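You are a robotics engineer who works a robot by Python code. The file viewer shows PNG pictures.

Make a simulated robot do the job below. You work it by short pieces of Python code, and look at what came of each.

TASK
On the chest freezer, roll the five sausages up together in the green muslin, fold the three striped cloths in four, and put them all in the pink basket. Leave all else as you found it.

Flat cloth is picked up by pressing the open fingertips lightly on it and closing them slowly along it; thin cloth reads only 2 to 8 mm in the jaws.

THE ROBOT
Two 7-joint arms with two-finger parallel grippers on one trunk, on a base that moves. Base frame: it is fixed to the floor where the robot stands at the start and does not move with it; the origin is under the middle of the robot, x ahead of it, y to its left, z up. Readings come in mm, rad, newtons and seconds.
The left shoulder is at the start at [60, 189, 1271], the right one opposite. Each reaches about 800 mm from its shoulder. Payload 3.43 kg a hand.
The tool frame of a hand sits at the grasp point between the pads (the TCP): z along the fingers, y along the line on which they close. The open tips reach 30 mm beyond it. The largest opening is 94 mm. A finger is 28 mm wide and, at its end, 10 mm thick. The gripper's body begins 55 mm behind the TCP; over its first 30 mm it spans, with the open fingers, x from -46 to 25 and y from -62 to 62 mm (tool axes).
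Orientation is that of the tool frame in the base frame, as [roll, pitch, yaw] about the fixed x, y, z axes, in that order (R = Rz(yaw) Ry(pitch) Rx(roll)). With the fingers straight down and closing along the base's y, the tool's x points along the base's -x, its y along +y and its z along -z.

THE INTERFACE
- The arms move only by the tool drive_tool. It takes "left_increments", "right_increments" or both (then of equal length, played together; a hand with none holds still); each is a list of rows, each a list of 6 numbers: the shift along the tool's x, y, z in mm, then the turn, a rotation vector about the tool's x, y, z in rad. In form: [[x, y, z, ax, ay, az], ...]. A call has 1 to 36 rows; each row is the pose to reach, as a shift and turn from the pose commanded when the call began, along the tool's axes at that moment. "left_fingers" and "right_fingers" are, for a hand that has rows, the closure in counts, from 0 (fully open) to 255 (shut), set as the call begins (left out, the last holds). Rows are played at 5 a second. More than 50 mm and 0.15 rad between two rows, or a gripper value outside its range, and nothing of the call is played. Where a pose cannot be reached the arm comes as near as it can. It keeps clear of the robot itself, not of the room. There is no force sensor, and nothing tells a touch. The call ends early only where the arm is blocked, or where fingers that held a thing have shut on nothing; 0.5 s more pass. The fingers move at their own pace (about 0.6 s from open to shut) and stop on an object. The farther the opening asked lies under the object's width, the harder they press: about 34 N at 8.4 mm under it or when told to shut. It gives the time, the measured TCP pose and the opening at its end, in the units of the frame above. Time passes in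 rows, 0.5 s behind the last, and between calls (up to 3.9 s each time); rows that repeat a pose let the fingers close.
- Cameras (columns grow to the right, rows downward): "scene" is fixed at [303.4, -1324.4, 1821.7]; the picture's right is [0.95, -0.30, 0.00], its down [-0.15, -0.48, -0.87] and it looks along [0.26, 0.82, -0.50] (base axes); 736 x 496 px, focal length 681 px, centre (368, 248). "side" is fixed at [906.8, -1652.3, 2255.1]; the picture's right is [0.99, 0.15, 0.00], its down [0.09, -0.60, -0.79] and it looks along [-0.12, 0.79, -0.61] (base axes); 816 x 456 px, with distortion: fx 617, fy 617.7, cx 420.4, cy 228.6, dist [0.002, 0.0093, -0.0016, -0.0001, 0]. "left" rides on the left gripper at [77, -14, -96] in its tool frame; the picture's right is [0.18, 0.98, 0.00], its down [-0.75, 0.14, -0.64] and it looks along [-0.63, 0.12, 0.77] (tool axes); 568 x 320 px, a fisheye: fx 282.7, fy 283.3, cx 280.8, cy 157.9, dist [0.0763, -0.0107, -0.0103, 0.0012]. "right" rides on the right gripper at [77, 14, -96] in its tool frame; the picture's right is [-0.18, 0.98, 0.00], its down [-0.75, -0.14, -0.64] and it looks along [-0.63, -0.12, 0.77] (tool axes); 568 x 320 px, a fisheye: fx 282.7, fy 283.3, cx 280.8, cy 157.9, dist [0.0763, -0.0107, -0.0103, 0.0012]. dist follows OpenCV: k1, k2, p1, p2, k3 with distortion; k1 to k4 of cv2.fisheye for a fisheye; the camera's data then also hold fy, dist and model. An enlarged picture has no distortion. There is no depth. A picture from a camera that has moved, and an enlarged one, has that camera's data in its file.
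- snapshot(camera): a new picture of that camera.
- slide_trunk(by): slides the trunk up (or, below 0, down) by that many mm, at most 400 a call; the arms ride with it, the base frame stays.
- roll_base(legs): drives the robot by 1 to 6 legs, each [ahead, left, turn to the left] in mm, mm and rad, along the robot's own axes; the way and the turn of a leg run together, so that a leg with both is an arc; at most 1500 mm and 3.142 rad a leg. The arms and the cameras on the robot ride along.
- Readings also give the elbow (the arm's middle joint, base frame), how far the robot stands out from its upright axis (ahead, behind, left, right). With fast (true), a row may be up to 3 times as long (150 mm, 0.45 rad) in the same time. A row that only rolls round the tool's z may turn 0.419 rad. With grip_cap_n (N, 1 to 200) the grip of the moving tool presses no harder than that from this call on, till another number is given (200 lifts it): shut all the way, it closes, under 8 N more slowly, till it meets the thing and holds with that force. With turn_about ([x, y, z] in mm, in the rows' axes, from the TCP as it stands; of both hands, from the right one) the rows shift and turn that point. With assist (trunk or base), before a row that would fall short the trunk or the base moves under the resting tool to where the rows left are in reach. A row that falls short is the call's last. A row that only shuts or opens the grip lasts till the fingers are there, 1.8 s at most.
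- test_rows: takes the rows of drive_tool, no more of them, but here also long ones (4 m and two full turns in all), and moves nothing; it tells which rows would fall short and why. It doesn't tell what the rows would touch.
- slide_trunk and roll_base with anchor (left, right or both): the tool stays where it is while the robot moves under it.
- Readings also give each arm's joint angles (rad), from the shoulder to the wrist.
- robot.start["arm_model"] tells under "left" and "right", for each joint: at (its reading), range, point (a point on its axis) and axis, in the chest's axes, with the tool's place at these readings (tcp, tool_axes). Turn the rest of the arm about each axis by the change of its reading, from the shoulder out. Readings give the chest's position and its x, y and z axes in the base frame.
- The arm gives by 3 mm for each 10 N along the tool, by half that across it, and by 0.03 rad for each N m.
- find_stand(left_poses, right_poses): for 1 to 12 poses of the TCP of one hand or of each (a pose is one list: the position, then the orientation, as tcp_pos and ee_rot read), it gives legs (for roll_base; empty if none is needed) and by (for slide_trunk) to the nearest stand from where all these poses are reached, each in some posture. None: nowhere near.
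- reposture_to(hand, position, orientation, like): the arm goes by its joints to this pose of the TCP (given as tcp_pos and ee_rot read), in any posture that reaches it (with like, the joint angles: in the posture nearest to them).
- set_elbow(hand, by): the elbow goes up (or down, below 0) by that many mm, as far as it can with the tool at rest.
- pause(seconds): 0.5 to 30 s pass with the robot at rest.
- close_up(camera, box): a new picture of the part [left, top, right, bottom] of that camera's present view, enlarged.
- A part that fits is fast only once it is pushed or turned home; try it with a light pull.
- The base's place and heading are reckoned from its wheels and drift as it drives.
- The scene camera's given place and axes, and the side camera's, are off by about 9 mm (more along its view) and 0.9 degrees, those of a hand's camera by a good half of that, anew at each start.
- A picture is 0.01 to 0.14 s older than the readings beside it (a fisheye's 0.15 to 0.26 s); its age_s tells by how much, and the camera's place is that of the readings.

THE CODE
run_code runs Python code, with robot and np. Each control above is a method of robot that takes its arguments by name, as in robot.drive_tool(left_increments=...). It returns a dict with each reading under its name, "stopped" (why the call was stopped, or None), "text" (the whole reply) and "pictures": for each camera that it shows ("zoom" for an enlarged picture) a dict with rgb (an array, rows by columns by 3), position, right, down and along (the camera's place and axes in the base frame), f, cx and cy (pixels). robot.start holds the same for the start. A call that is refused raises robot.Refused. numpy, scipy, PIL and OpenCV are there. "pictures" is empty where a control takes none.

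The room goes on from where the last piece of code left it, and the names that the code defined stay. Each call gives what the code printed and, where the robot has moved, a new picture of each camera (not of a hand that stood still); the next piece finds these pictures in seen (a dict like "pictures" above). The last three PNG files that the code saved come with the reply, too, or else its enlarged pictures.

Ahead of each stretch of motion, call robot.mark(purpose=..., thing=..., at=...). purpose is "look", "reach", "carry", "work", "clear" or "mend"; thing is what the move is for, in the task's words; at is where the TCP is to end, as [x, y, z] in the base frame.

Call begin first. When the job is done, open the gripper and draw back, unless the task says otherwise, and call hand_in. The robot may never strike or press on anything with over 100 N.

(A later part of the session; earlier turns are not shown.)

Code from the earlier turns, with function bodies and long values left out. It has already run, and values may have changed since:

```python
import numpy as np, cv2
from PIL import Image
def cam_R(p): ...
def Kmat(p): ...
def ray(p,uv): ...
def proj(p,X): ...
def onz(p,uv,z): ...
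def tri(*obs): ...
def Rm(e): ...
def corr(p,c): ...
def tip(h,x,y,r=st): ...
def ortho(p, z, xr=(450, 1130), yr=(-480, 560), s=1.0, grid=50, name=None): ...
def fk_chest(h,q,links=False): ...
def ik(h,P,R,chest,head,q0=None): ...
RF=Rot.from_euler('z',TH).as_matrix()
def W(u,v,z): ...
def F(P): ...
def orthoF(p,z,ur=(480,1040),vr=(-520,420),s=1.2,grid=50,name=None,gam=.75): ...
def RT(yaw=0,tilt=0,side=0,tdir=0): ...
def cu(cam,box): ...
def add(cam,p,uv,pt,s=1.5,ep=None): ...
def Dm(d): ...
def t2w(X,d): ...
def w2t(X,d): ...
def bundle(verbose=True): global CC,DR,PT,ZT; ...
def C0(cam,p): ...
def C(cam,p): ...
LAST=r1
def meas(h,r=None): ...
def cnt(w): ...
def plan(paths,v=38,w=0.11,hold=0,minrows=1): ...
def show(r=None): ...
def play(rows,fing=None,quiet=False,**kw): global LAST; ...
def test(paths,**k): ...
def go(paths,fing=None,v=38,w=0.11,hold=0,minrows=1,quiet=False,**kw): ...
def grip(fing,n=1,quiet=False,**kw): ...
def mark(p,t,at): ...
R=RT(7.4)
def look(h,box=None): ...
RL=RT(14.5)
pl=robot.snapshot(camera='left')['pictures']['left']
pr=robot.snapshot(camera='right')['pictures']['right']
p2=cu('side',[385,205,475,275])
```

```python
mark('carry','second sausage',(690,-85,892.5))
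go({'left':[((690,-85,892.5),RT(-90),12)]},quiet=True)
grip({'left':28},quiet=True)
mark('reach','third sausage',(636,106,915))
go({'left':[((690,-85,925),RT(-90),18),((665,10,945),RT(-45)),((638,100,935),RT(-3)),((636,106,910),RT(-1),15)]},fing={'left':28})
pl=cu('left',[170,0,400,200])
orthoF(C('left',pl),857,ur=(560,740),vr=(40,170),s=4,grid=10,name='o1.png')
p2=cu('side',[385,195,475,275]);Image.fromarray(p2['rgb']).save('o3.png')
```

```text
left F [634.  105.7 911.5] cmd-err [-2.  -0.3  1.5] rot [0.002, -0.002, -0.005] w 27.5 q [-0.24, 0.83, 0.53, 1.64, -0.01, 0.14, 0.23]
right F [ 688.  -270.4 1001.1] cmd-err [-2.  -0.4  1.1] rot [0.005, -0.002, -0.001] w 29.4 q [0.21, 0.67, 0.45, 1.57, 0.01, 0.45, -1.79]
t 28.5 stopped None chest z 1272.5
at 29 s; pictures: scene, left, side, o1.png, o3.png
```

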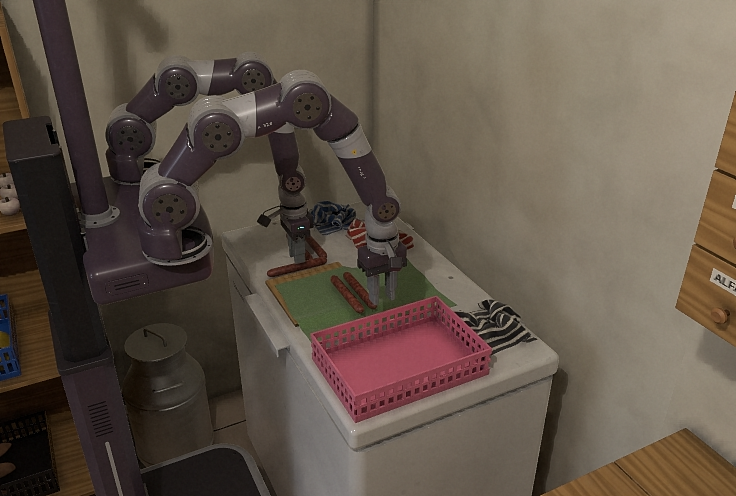

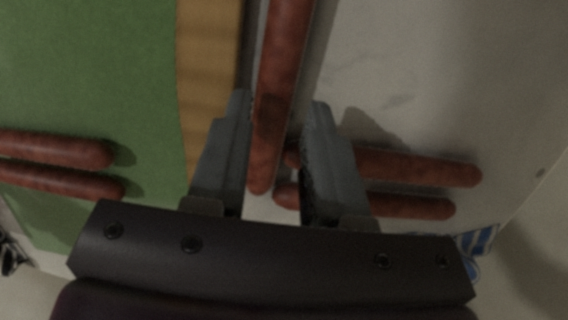

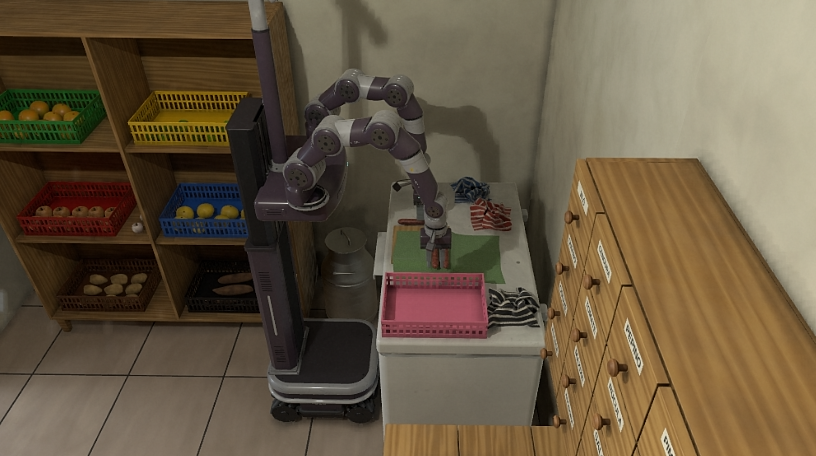

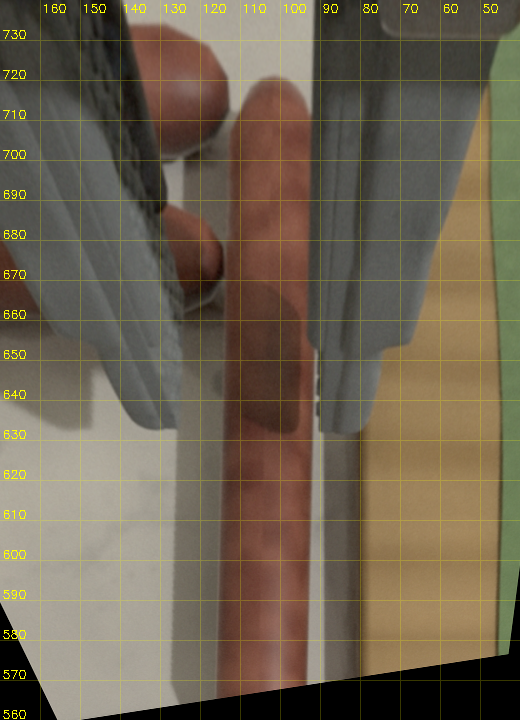

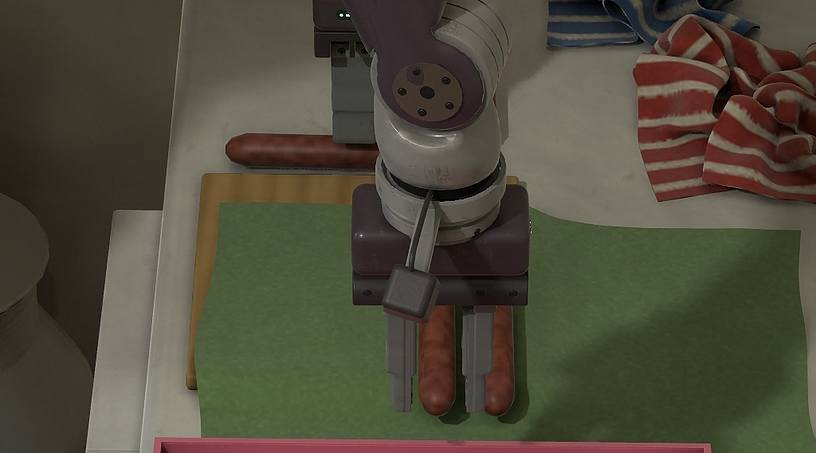

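```python
go({'left':[((636,106.5,880),RT(-1),9)]},quiet=True);show()
go({'left':[((636,105,880),RT(-1))]},fing={'left':0},hold=2,quiet=True);print(LAST['left_width'])
assert 20<LAST['left_width']<25
mark('carry','third sausage',(656,-85,892))
go({'left':[((636,105,925),RT(-1),25),((645,20,945),RT(-50)),((655,-80,925),RT(-90)),((655.5,-84,905),RT(-90),15)]})
pl=cu('left',[170,0,420,200])
orthoF(C('left',pl),869,ur=(620,760),vr=(-200,0),s=4,grid=10,name='o1.png')
pr=cu('right',[200,100,400,220])
orthoF(C('right',pr),869,ur=(620,760),vr=(-200,0),s=4,grid=10,name='o2.png')
```

```text
left F [634.  106.1 881.4] cmd-err [-2.  -0.4  1.4] rot [0.002, -0.0, -0.007] w 27.5 q [-0.24, 0.92, 0.54, 1.57, -0.01, 0.11, 0.23]
right F [ 688.1 -270.3 1001. ] cmd-err [-1.9 -0.3  1. ] rot [0.005, -0.002, -0.001] w 29.4 q [0.21, 0.67, 0.45, 1.57, 0.01, 0.45, -1.79]
t 29.8 stopped None chest z 1272.5
22.7
left F [653.3 -84.3 906.1] cmd-err [-2.2 -0.3  1.1] rot [-0.0, -0.002, -0.002] w 22.7 q [-0.65, 1.07, 0.35, 1.25, -0.0, 0.46, -0.92]
right F [ 688.  -270.7 1001. ] cmd-err [-2.  -0.7  1. ] rot [0.005, -0.002, -0.001] w 29.4 q [0.21, 0.67, 0.45, 1.57, 0.01, 0.45, -1.79]
t 35.8 stopped None chest z 1272.7
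at 36 s; pictures: scene, left, side, o1.png, o2.png
```

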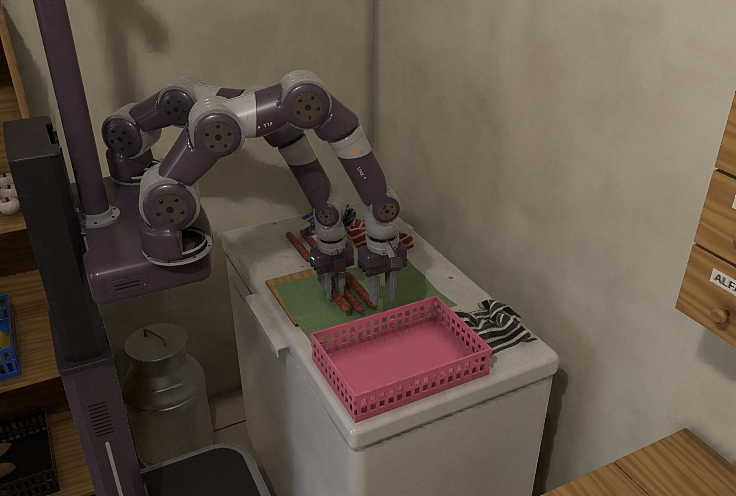

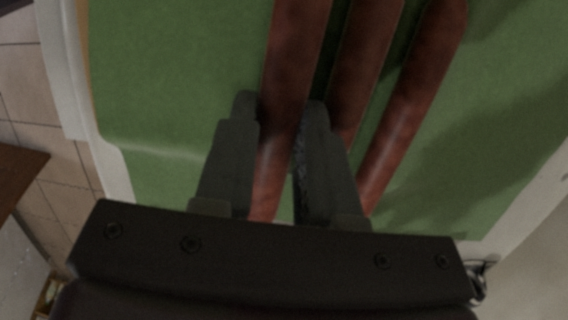

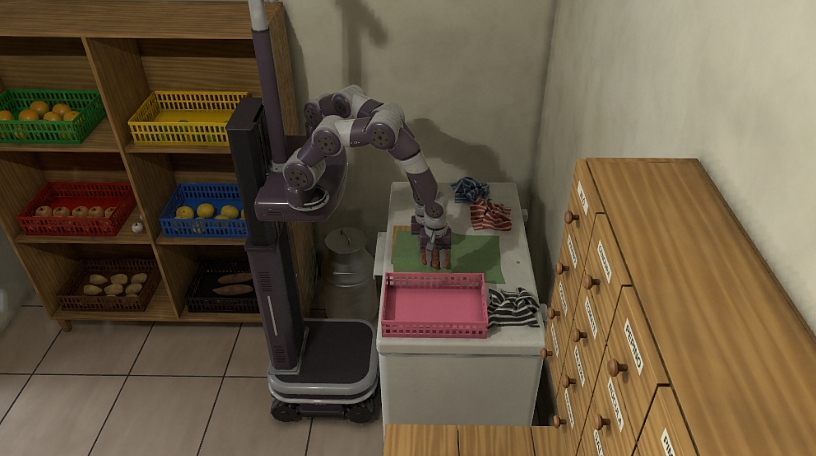

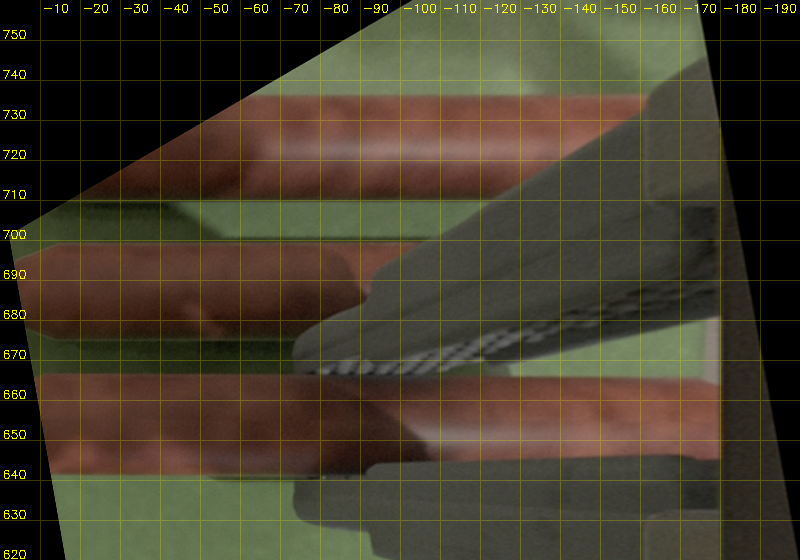

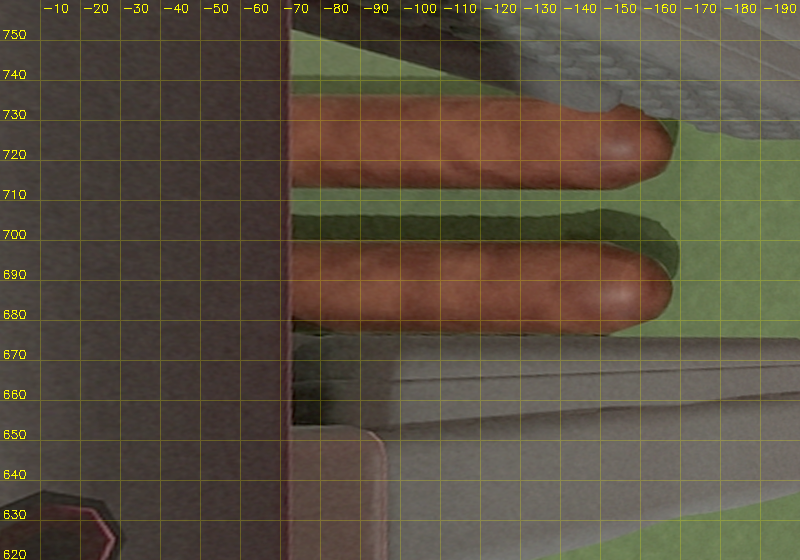

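```python
go({'left':[((656,-84,891.5),RT(-90),10)]},quiet=True)
grip({'left':27.5},quiet=True)
mark('clear','third sausage',(670,20,940))
go({'left':[((656,-84,925),RT(-90),18),((668,20,940),RT(-90))]},quiet=True)
mark('reach','last two sausages',(699,199,880))
go({'left':[((690,150,938),RT(-90)),((699,199,915),RT(-90)),((699,199,880),RT(-90),14)],
    'right':[((691,-170,975),RT(90)),((691,-90,935),RT(90)),((691.2,-84,914),RT(90),14)]},fing={'left':80,'right':94})
pr=cu('right',[130,0,440,200])
orthoF(C('right',pr),869,ur=(620,760),vr=(-180,20),s=4,grid=10,name='o2.png')
pl=cu('left',[130,0,440,200]);Image.fromarray(pl['rgb']).save('o1.png')
```

```text
left F [697.2 197.9 881.4] cmd-err [-1.8 -1.1  1.4] rot [-0.003, -0.001, -0.002] w 80.3 q [0.02, 1.01, 0.47, 1.37, 0.01, 0.29, -1.6]
right F [689.5 -85.2 915.2] cmd-err [-1.7 -1.2  1.2] rot [0.004, -0.0, -0.003] w 93.8 q [-0.25, 0.91, 0.49, 1.4, 0.01, 0.34, -1.33]
t 42.2 stopped None chest z 1272.5
at 42 s; pictures: scene, right, left, side, o2.png, o1.png
```

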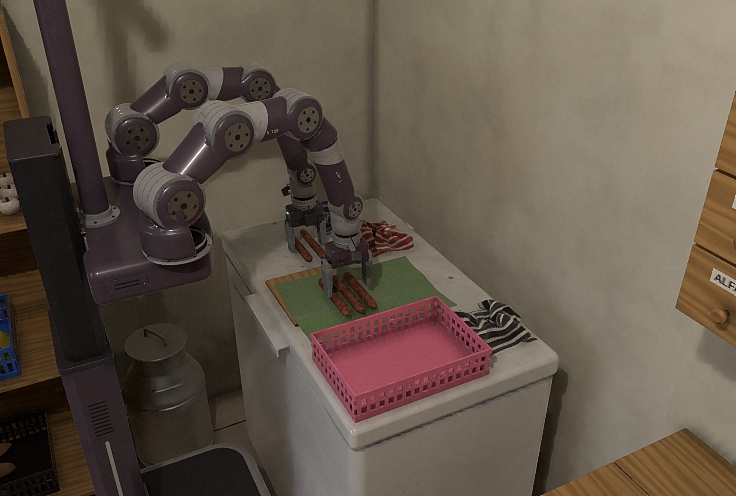

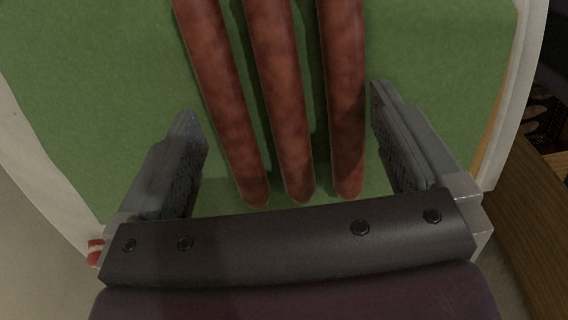

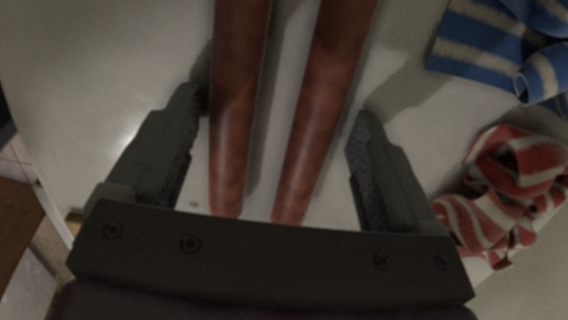

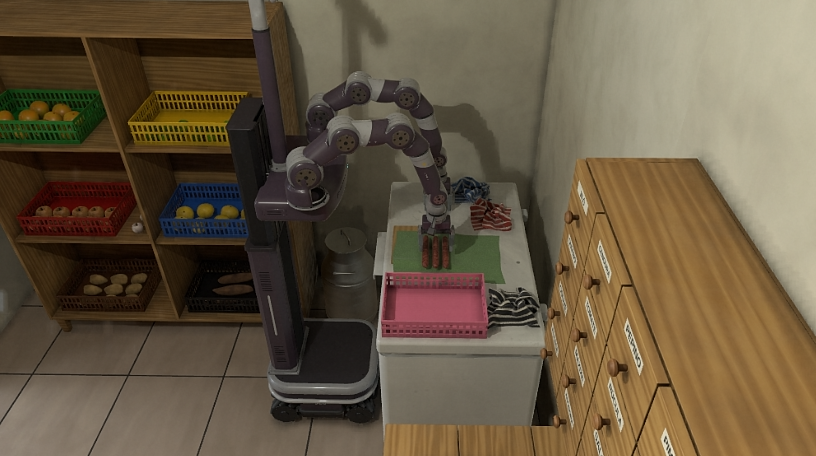

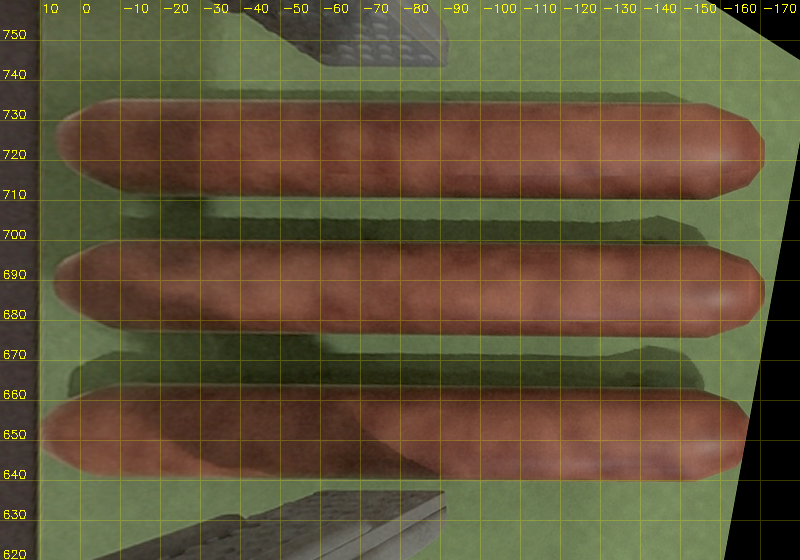

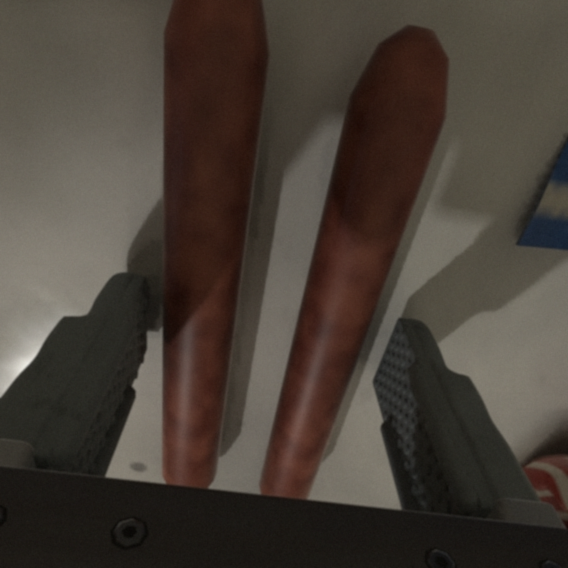

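```python
mark('work','sausages on the muslin',(690,-84,893))
go({'right':[((690,-84,893),RT(90),7)],'left':[((699,199,880),RT(-90))]},fing={'left':0},grip_cap_n=12,hold=1)
grip({'right':60},grip_cap_n=6)
pr=cu('right',[130,0,440,200])
pl=cu('left',[130,0,440,200])
```

```text
left F [696.9 198.  881.7] cmd-err [-2.1 -1.   1.7] rot [-0.002, -0.002, -0.004] w 53.1 q [0.02, 1.01, 0.47, 1.37, 0.01, 0.28, -1.6]
right F [688.5 -84.9 894.7] cmd-err [-1.5 -0.9  1.7] rot [0.004, -0.0, -0.003] w 93.8 q [-0.25, 0.96, 0.49, 1.36, 0.01, 0.32, -1.33]
t 44.1 stopped None chest z 1272.5
left F [697.2 198.1 881.8] cmd-err [-1.8 -0.9  1.8] rot [-0.0, -0.002, -0.002] w 45.4 q [0.02, 1.01, 0.47, 1.37, -0.0, 0.29, -1.59]
right F [687.9 -84.9 894.5] cmd-err [-2.1 -0.9  1.5] rot [-0.002, 0.002, -0.005] w 68.5 q [-0.25, 0.96, 0.49, 1.37, -0.0, 0.32, -1.31]
t 49.2 stopped None chest z 1272.5
at 49 s; pictures: scene, right, left, side, 068_zoom.png, 069_zoom.png
```

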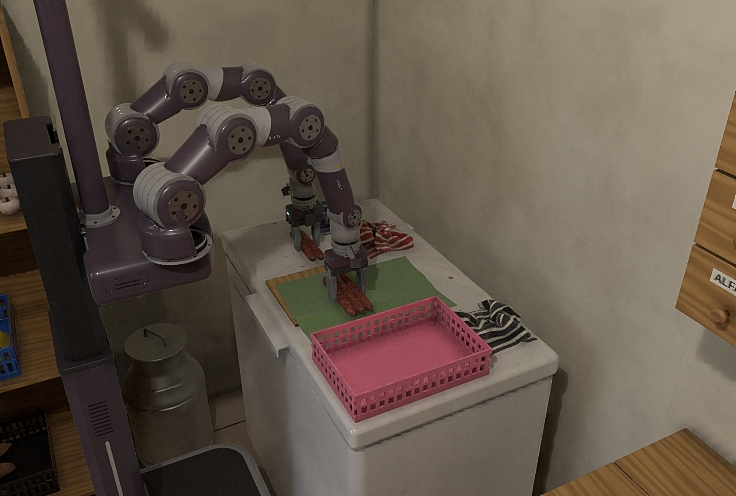

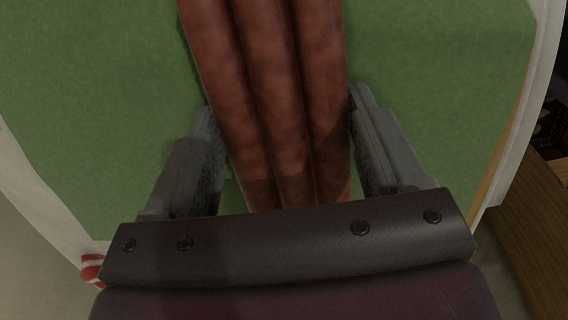

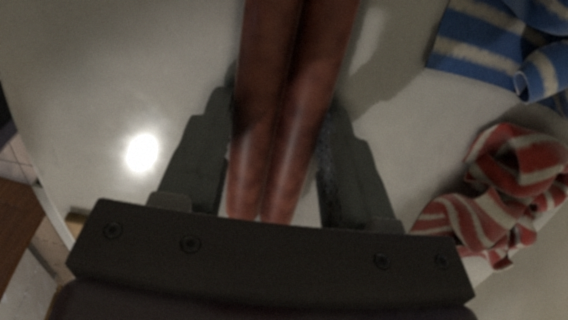

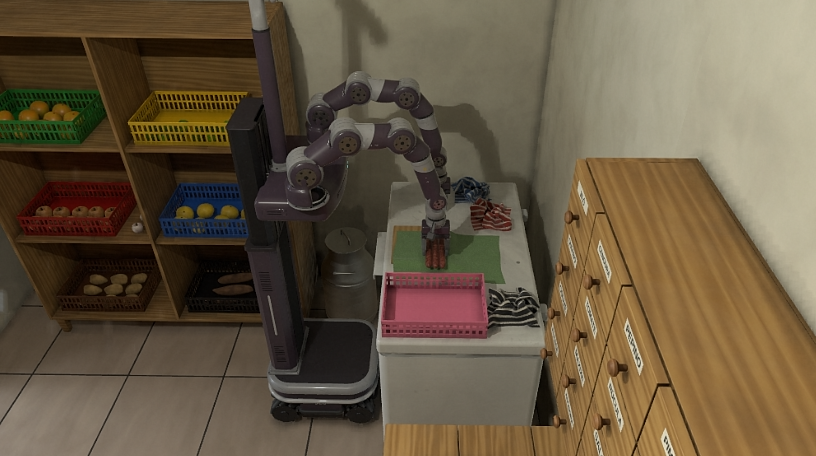

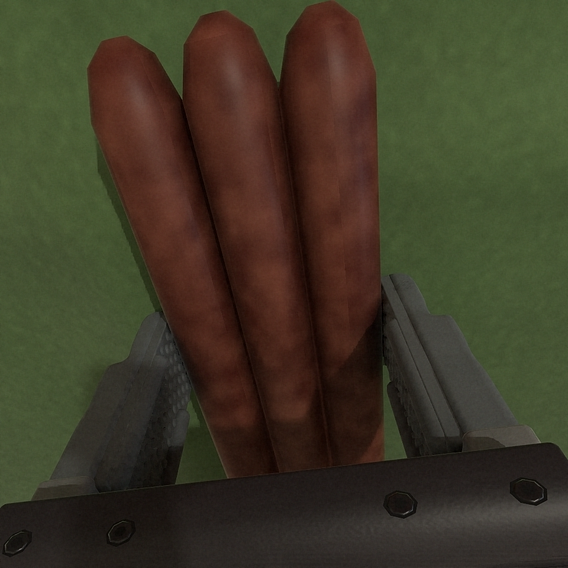

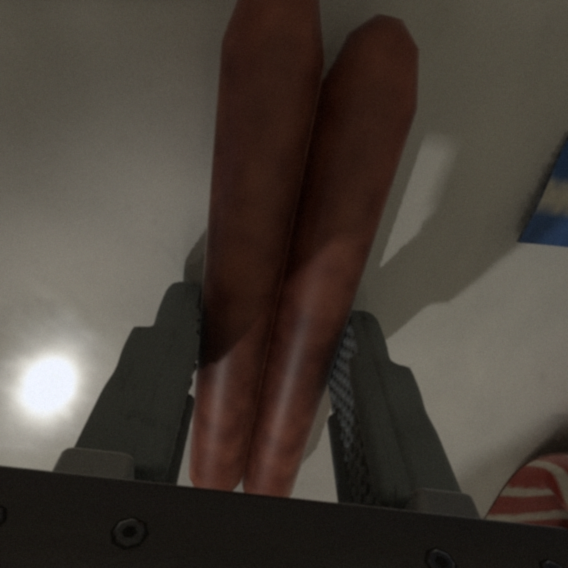

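```python
grip({'right':76},quiet=True,grip_cap_n=12)
mark('carry','last two sausages',(690,-84,912))
go({'right':[((690,-84,925),RT(90),18),((650,-200,975),RT(55)),((575,-235,985),RT(10)),((560,-235,985),RT(0))],
    'left':[((699,199,915),RT(-90),18),((695,100,955),RT(-90)),((690,-70,950),RT(-90)),((690,-85,925),RT(-90),15)]})
pl=cu('left',[150,0,420,210])
orthoF(C('left',pl),869,ur=(620,760),vr=(-200,0),s=4,grid=10,name='o1.png')
p2=cu('scene',[270,250,400,340]);Image.fromarray(p2['rgb']).save('o2.png')
```

```text
left F [687.9 -86.1 926.3] cmd-err [-2.1 -1.1  1.3] rot [0.002, -0.004, 0.0] w 45.4 q [-0.61, 1.09, 0.31, 1.14, -0.01, 0.59, -0.96]
right F [ 557.7 -236.   986.1] cmd-err [-2.3 -1.   1.1] rot [0.005, -0.002, 0.001] w 75.5 q [0.18, 0.4, 0.69, 1.98, 0.06, 0.06, -0.25]
t 56.9 stopped None chest z 1272.8
at 57 s; pictures: scene, right, left, side, o1.png, o2.png
```

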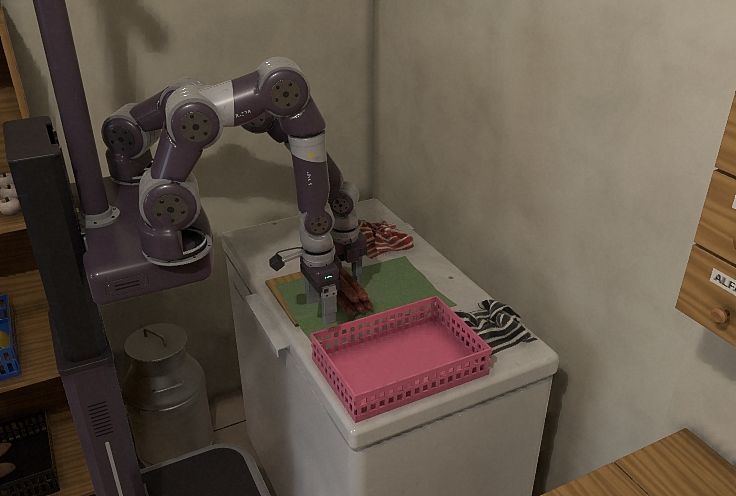

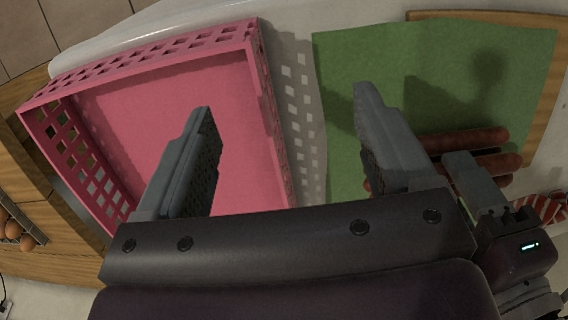

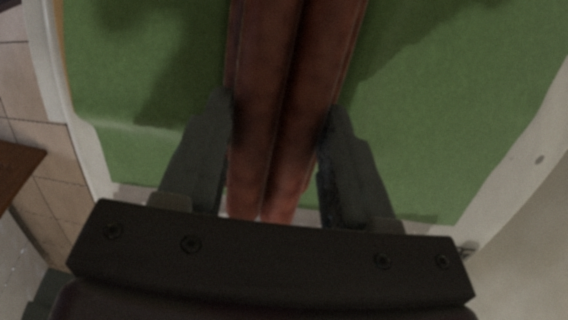

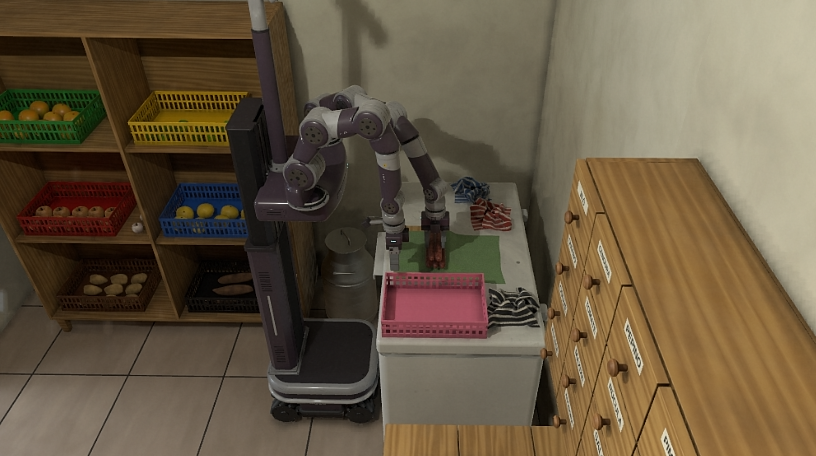

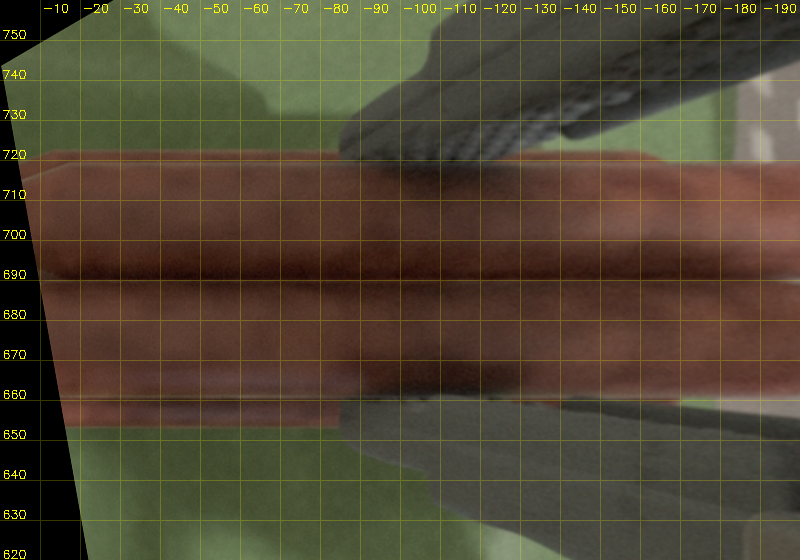

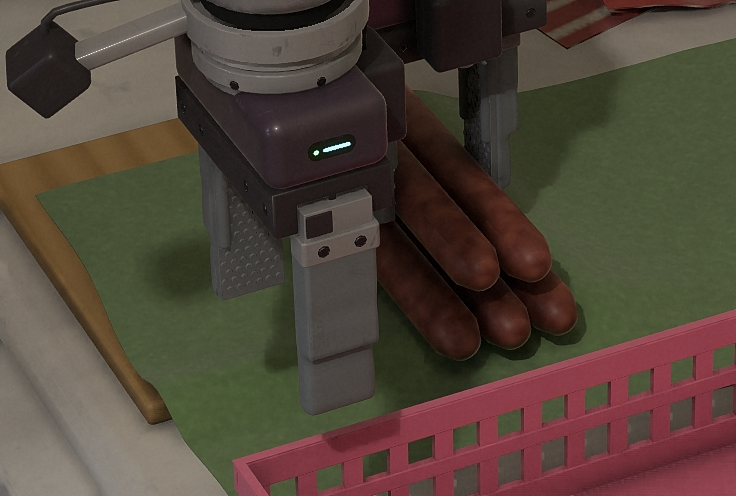

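```python
go({'left':[((690,-85,911),RT(-90),6)]},quiet=True);show()
grip({'left':52},quiet=True)
mark('clear','sausages',(660,-40,960))
go({'left':[((690,-85,945),RT(-90),14),((660,-30,960),RT(-60))]},quiet=True)
mark('reach','near edge of the green muslin',(557,20,900))
go({'left':[((580,18,935),RT(-10)),((557,20,903),RT(0),18)],'right':[((555,-192,950),RT(0)),((553,-186,895),RT(0),18)]},fing={'left':36,'right':36})
pl=cu('left',[130,0,440,200]);pr=cu('right',[130,0,440,200])
orthoF(C('left',pl),857.5,ur=(500,640),vr=(-50,100),s=4,grid=10,name='o1.png')
orthoF(C('right',pr),847.5,ur=(500,640),vr=(-260,-110),s=4,grid=10,name='o2.png')
p2=cu('side',[375,205,495,285]);Image.fromarray(p2['rgb']).save('o3.png')
```

```text
left F [688.7 -86.3 914.7] cmd-err [-1.3 -1.3  3.7] rot [0.002, -0.007, 0.0] w 45.4 q [-0.61, 1.13, 0.31, 1.11, -0.01, 0.58, -0.96]
right F [ 557.4 -236.1  986.1] cmd-err [-2.6 -1.1  1.1] rot [0.005, -0.002, 0.001] w 75.5 q [0.18, 0.4, 0.69, 1.98, 0.06, 0.06, -0.25]
t 60.5 stopped None chest z 1272.9
left F [555.2  20.  904.6] cmd-err [-1.8  0.   1.6] rot [0.004, 0.002, 0.0] w 36.5 q [-0.57, 0.77, 0.63, 1.72, -0.07, 0.03, 0.65]
right F [ 550.6 -185.7  896.3] cmd-err [-2.4  0.3  1.3] rot [0.001, 0.004, 0.001] w 36.5 q [-0.0, 0.57, 0.97, 1.67, 0.01, -0.07, -0.0]
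t 66.4 stopped None chest z 1270.9
at 66 s; pictures: scene, right, left, side, o1.png, o2.png, o3.png
```

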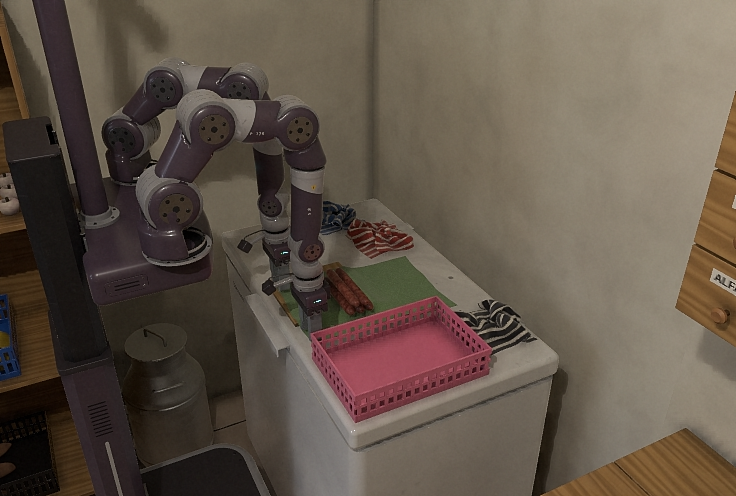

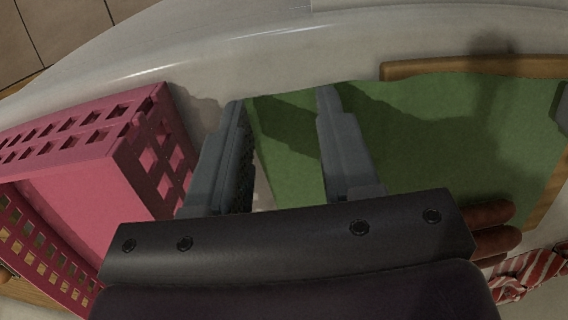

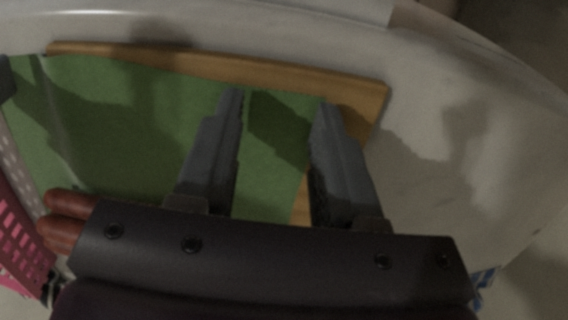

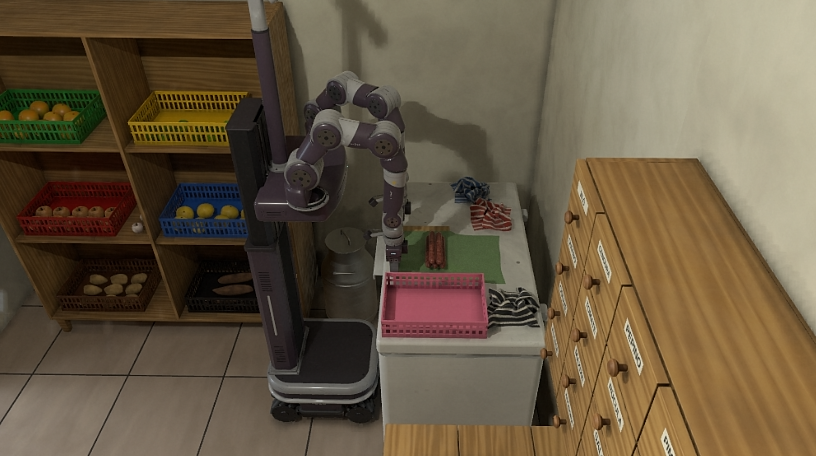

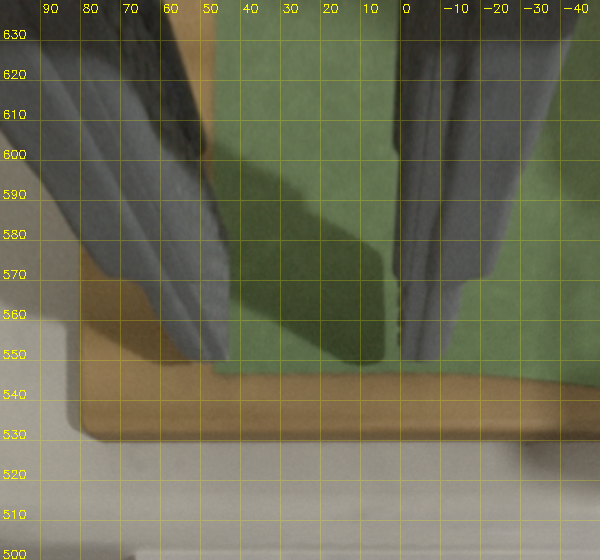

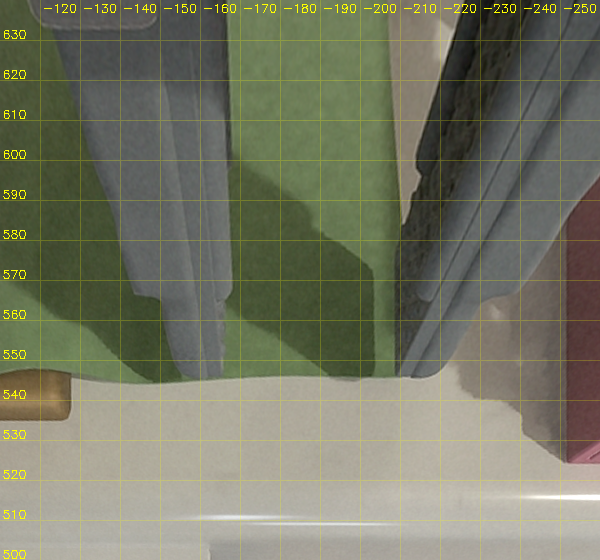

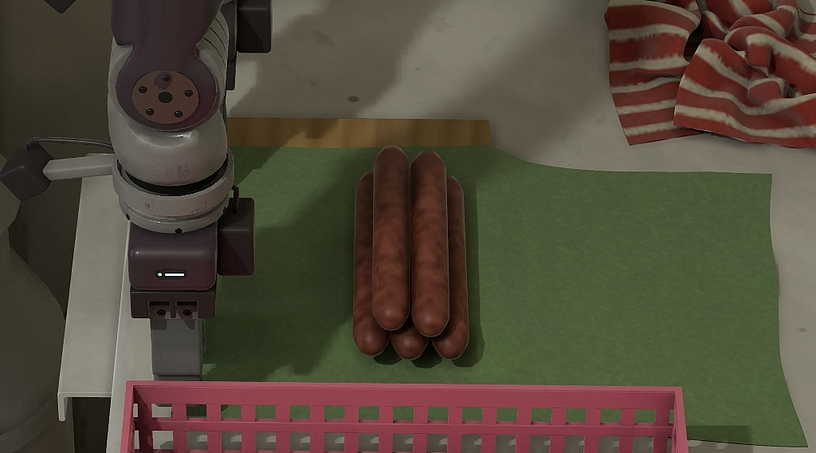

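```python
go({'left':[((558,19,885.5),RT(0),7)],'right':[((556,-183,875),RT(0),7)]})
pl=cu('left',[190,40,380,180]);pr=cu('right',[190,40,380,180])
```

```text
left F [556.3  18.2 890.3] cmd-err [-1.7 -0.8  4.8] rot [0.006, 0.0, 0.0] w 36.5 q [-0.57, 0.8, 0.66, 1.65, -0.1, 0.03, 0.68]
right F [ 553.5 -182.6  880.4] cmd-err [-2.5  0.4  5.4] rot [0.001, 0.002, 0.0] w 36.5 q [-0.02, 0.64, 0.97, 1.61, 0.01, -0.08, 0.01]
t 67.8 stopped None chest z 1271.5
at 68 s; pictures: scene, right, left, side, 085_zoom.png, 086_zoom.png
```

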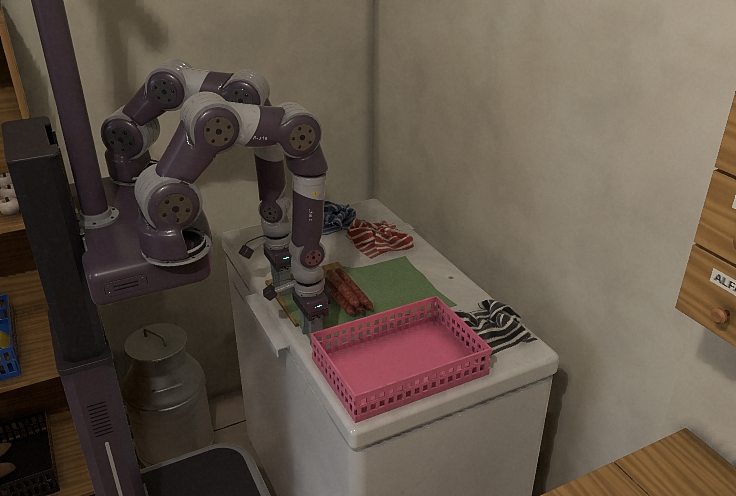

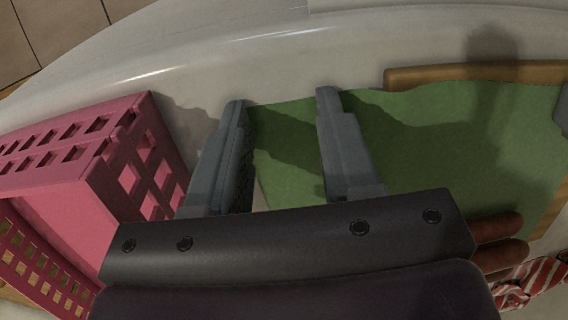

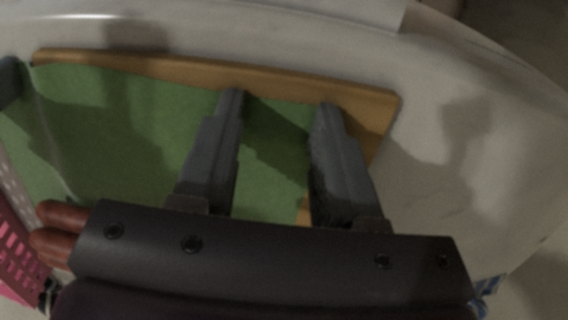

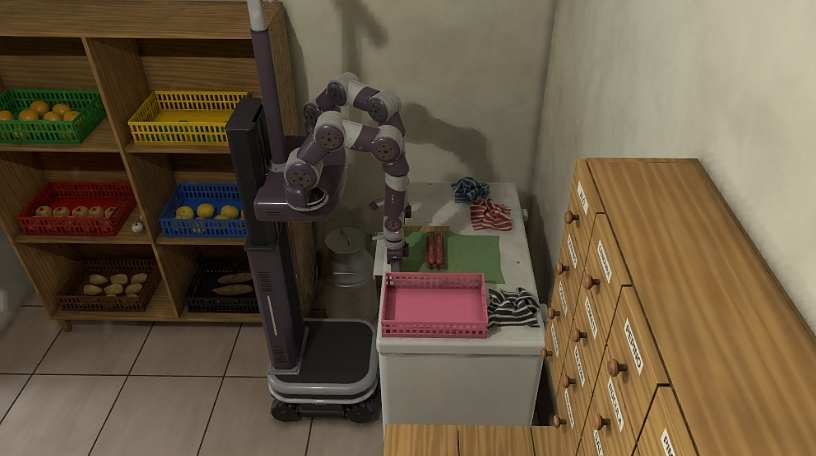

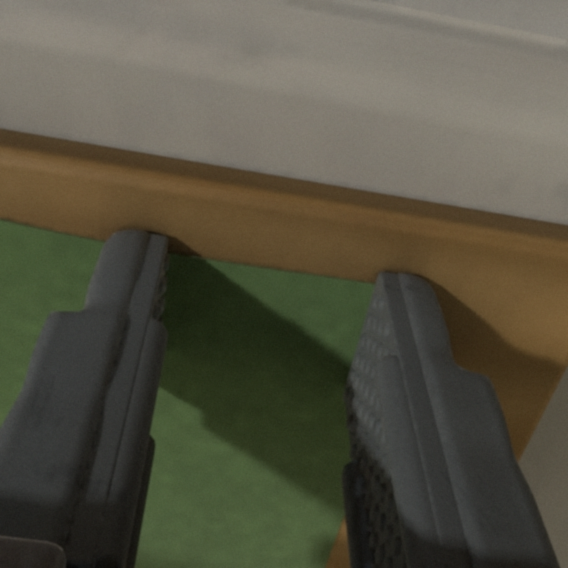

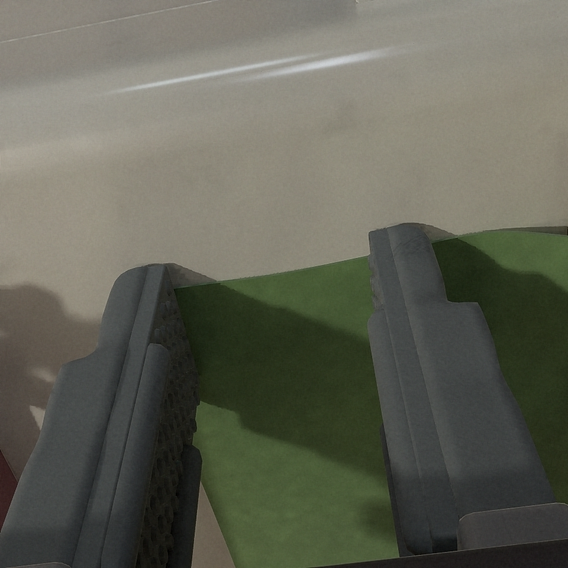

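```python
mark('work','green muslin',(558,9,887))
go({'left':[((558,18,887),RT(0)),((558,9,887),RT(0),3)],'right':[((556,-182,877),RT(0)),((556,-173,877),RT(0),3)]},fing={'left':0,'right':0},grip_cap_n=14,hold=3)
pl=cu('left',[190,20,380,180]);pr=cu('right',[190,20,380,180])
```

```text
left F [556.    8.5 890.3] cmd-err [-2.  -0.5  3.3] rot [0.004, -0.004, -0.002] w 1.9 q [-0.61, 0.79, 0.69, 1.61, -0.11, 0.05, 0.72]
right F [ 554.6 -172.5  880.4] cmd-err [-1.4  0.5  3.4] rot [0.004, -0.0, -0.002] w 2.2 q [-0.05, 0.64, 0.96, 1.61, -0.04, -0.08, 0.09]
t 69.7 stopped None chest z 1271.2
at 70 s; pictures: scene, right, left, side, 089_zoom.png, 090_zoom.png
```

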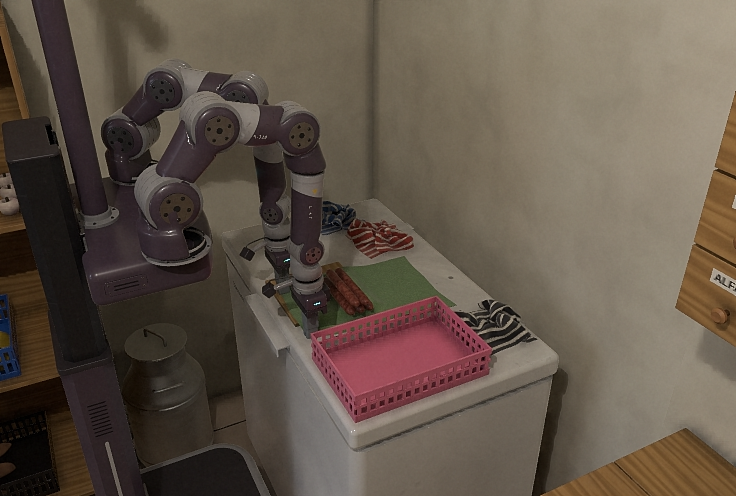

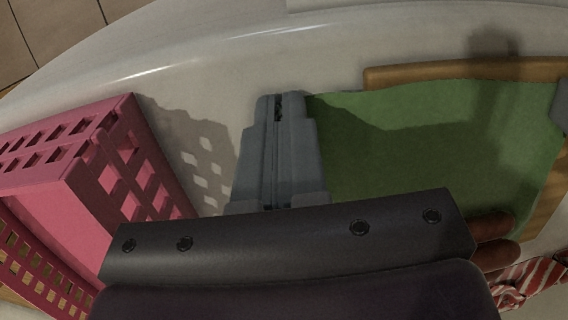

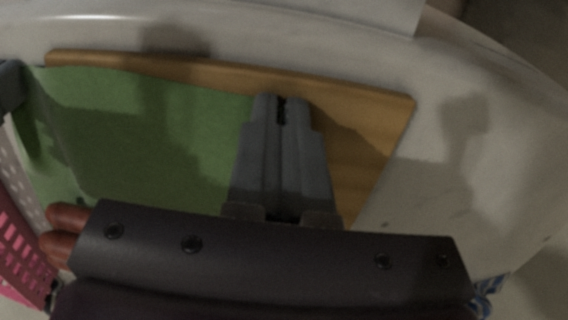

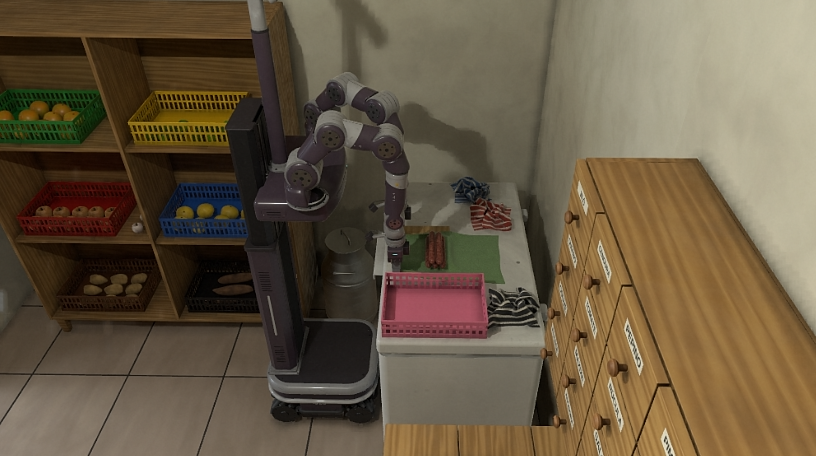

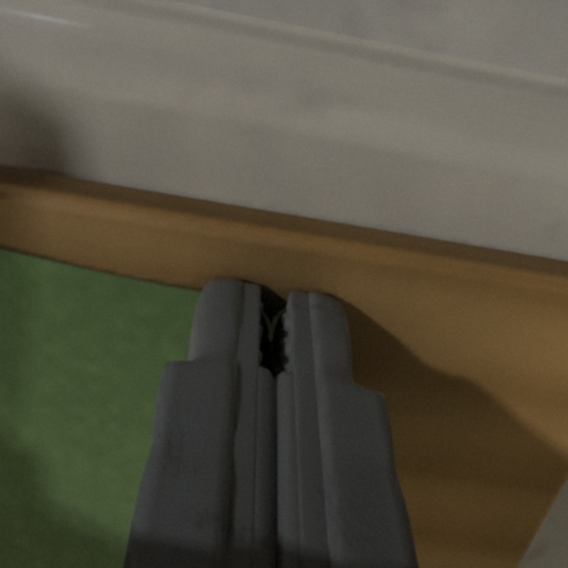

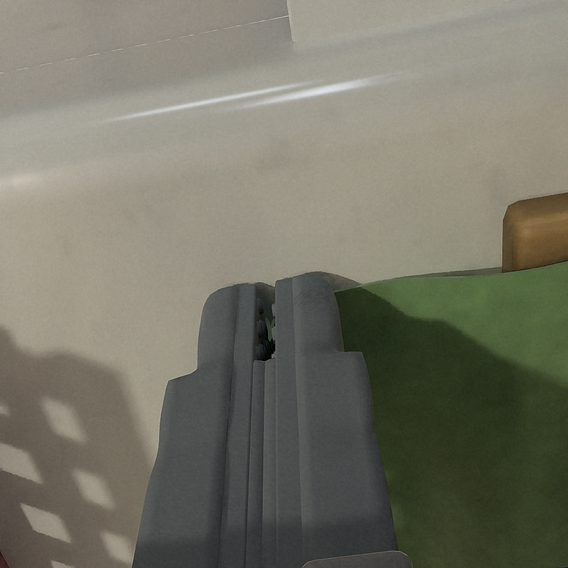

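```python
def tcp_for(Q,R,off=(-14,0,30)): return np.array(Q,float)-RF.T@R@np.array(off,float)
Qs=[(580,893,0),(610,924,-3),(652,938,-8),(688,929,-12),(708,909,-14)]
pl_=[(tcp_for((u+2,9,z-1.5),RT(0,t*.85)),RT(0,t*.85),20) for u,z,t in Qs]
pr_=[(tcp_for((u+2,-173,z-1.5),RT(0,t)),RT(0,t),20) for u,z,t in Qs]
test({'left':pl_,'right':pr_})
mark('work','green muslin over the sausages',pl_[-1][0])
go({'left':pl_,'right':pr_},grip_cap_n=25)
p1=cu('scene',[270,240,420,340]);p2=cu('side',[385,205,495,285])
```

```text
12 rows: every row is in reach
left F [700.4   8.4 941.7] cmd-err [-2.1 -0.6  2. ] rot [0.004, -0.002, -0.002] w 2.2 q [-0.39, 1.14, 0.14, 1.26, 0.1, 0.78, 0.3]
right F [ 701.8 -173.4  941.5] cmd-err [-1.8 -0.4  1.5] rot [0.003, -0.005, -0.001] w 1.9 q [-0.03, 1.0, 0.32, 1.3, 0.01, 0.75, 0.02]
t 72.8 stopped None chest z 1271.2
at 73 s; pictures: scene, right, left, side, 094_zoom.png, 095_zoom.png
```

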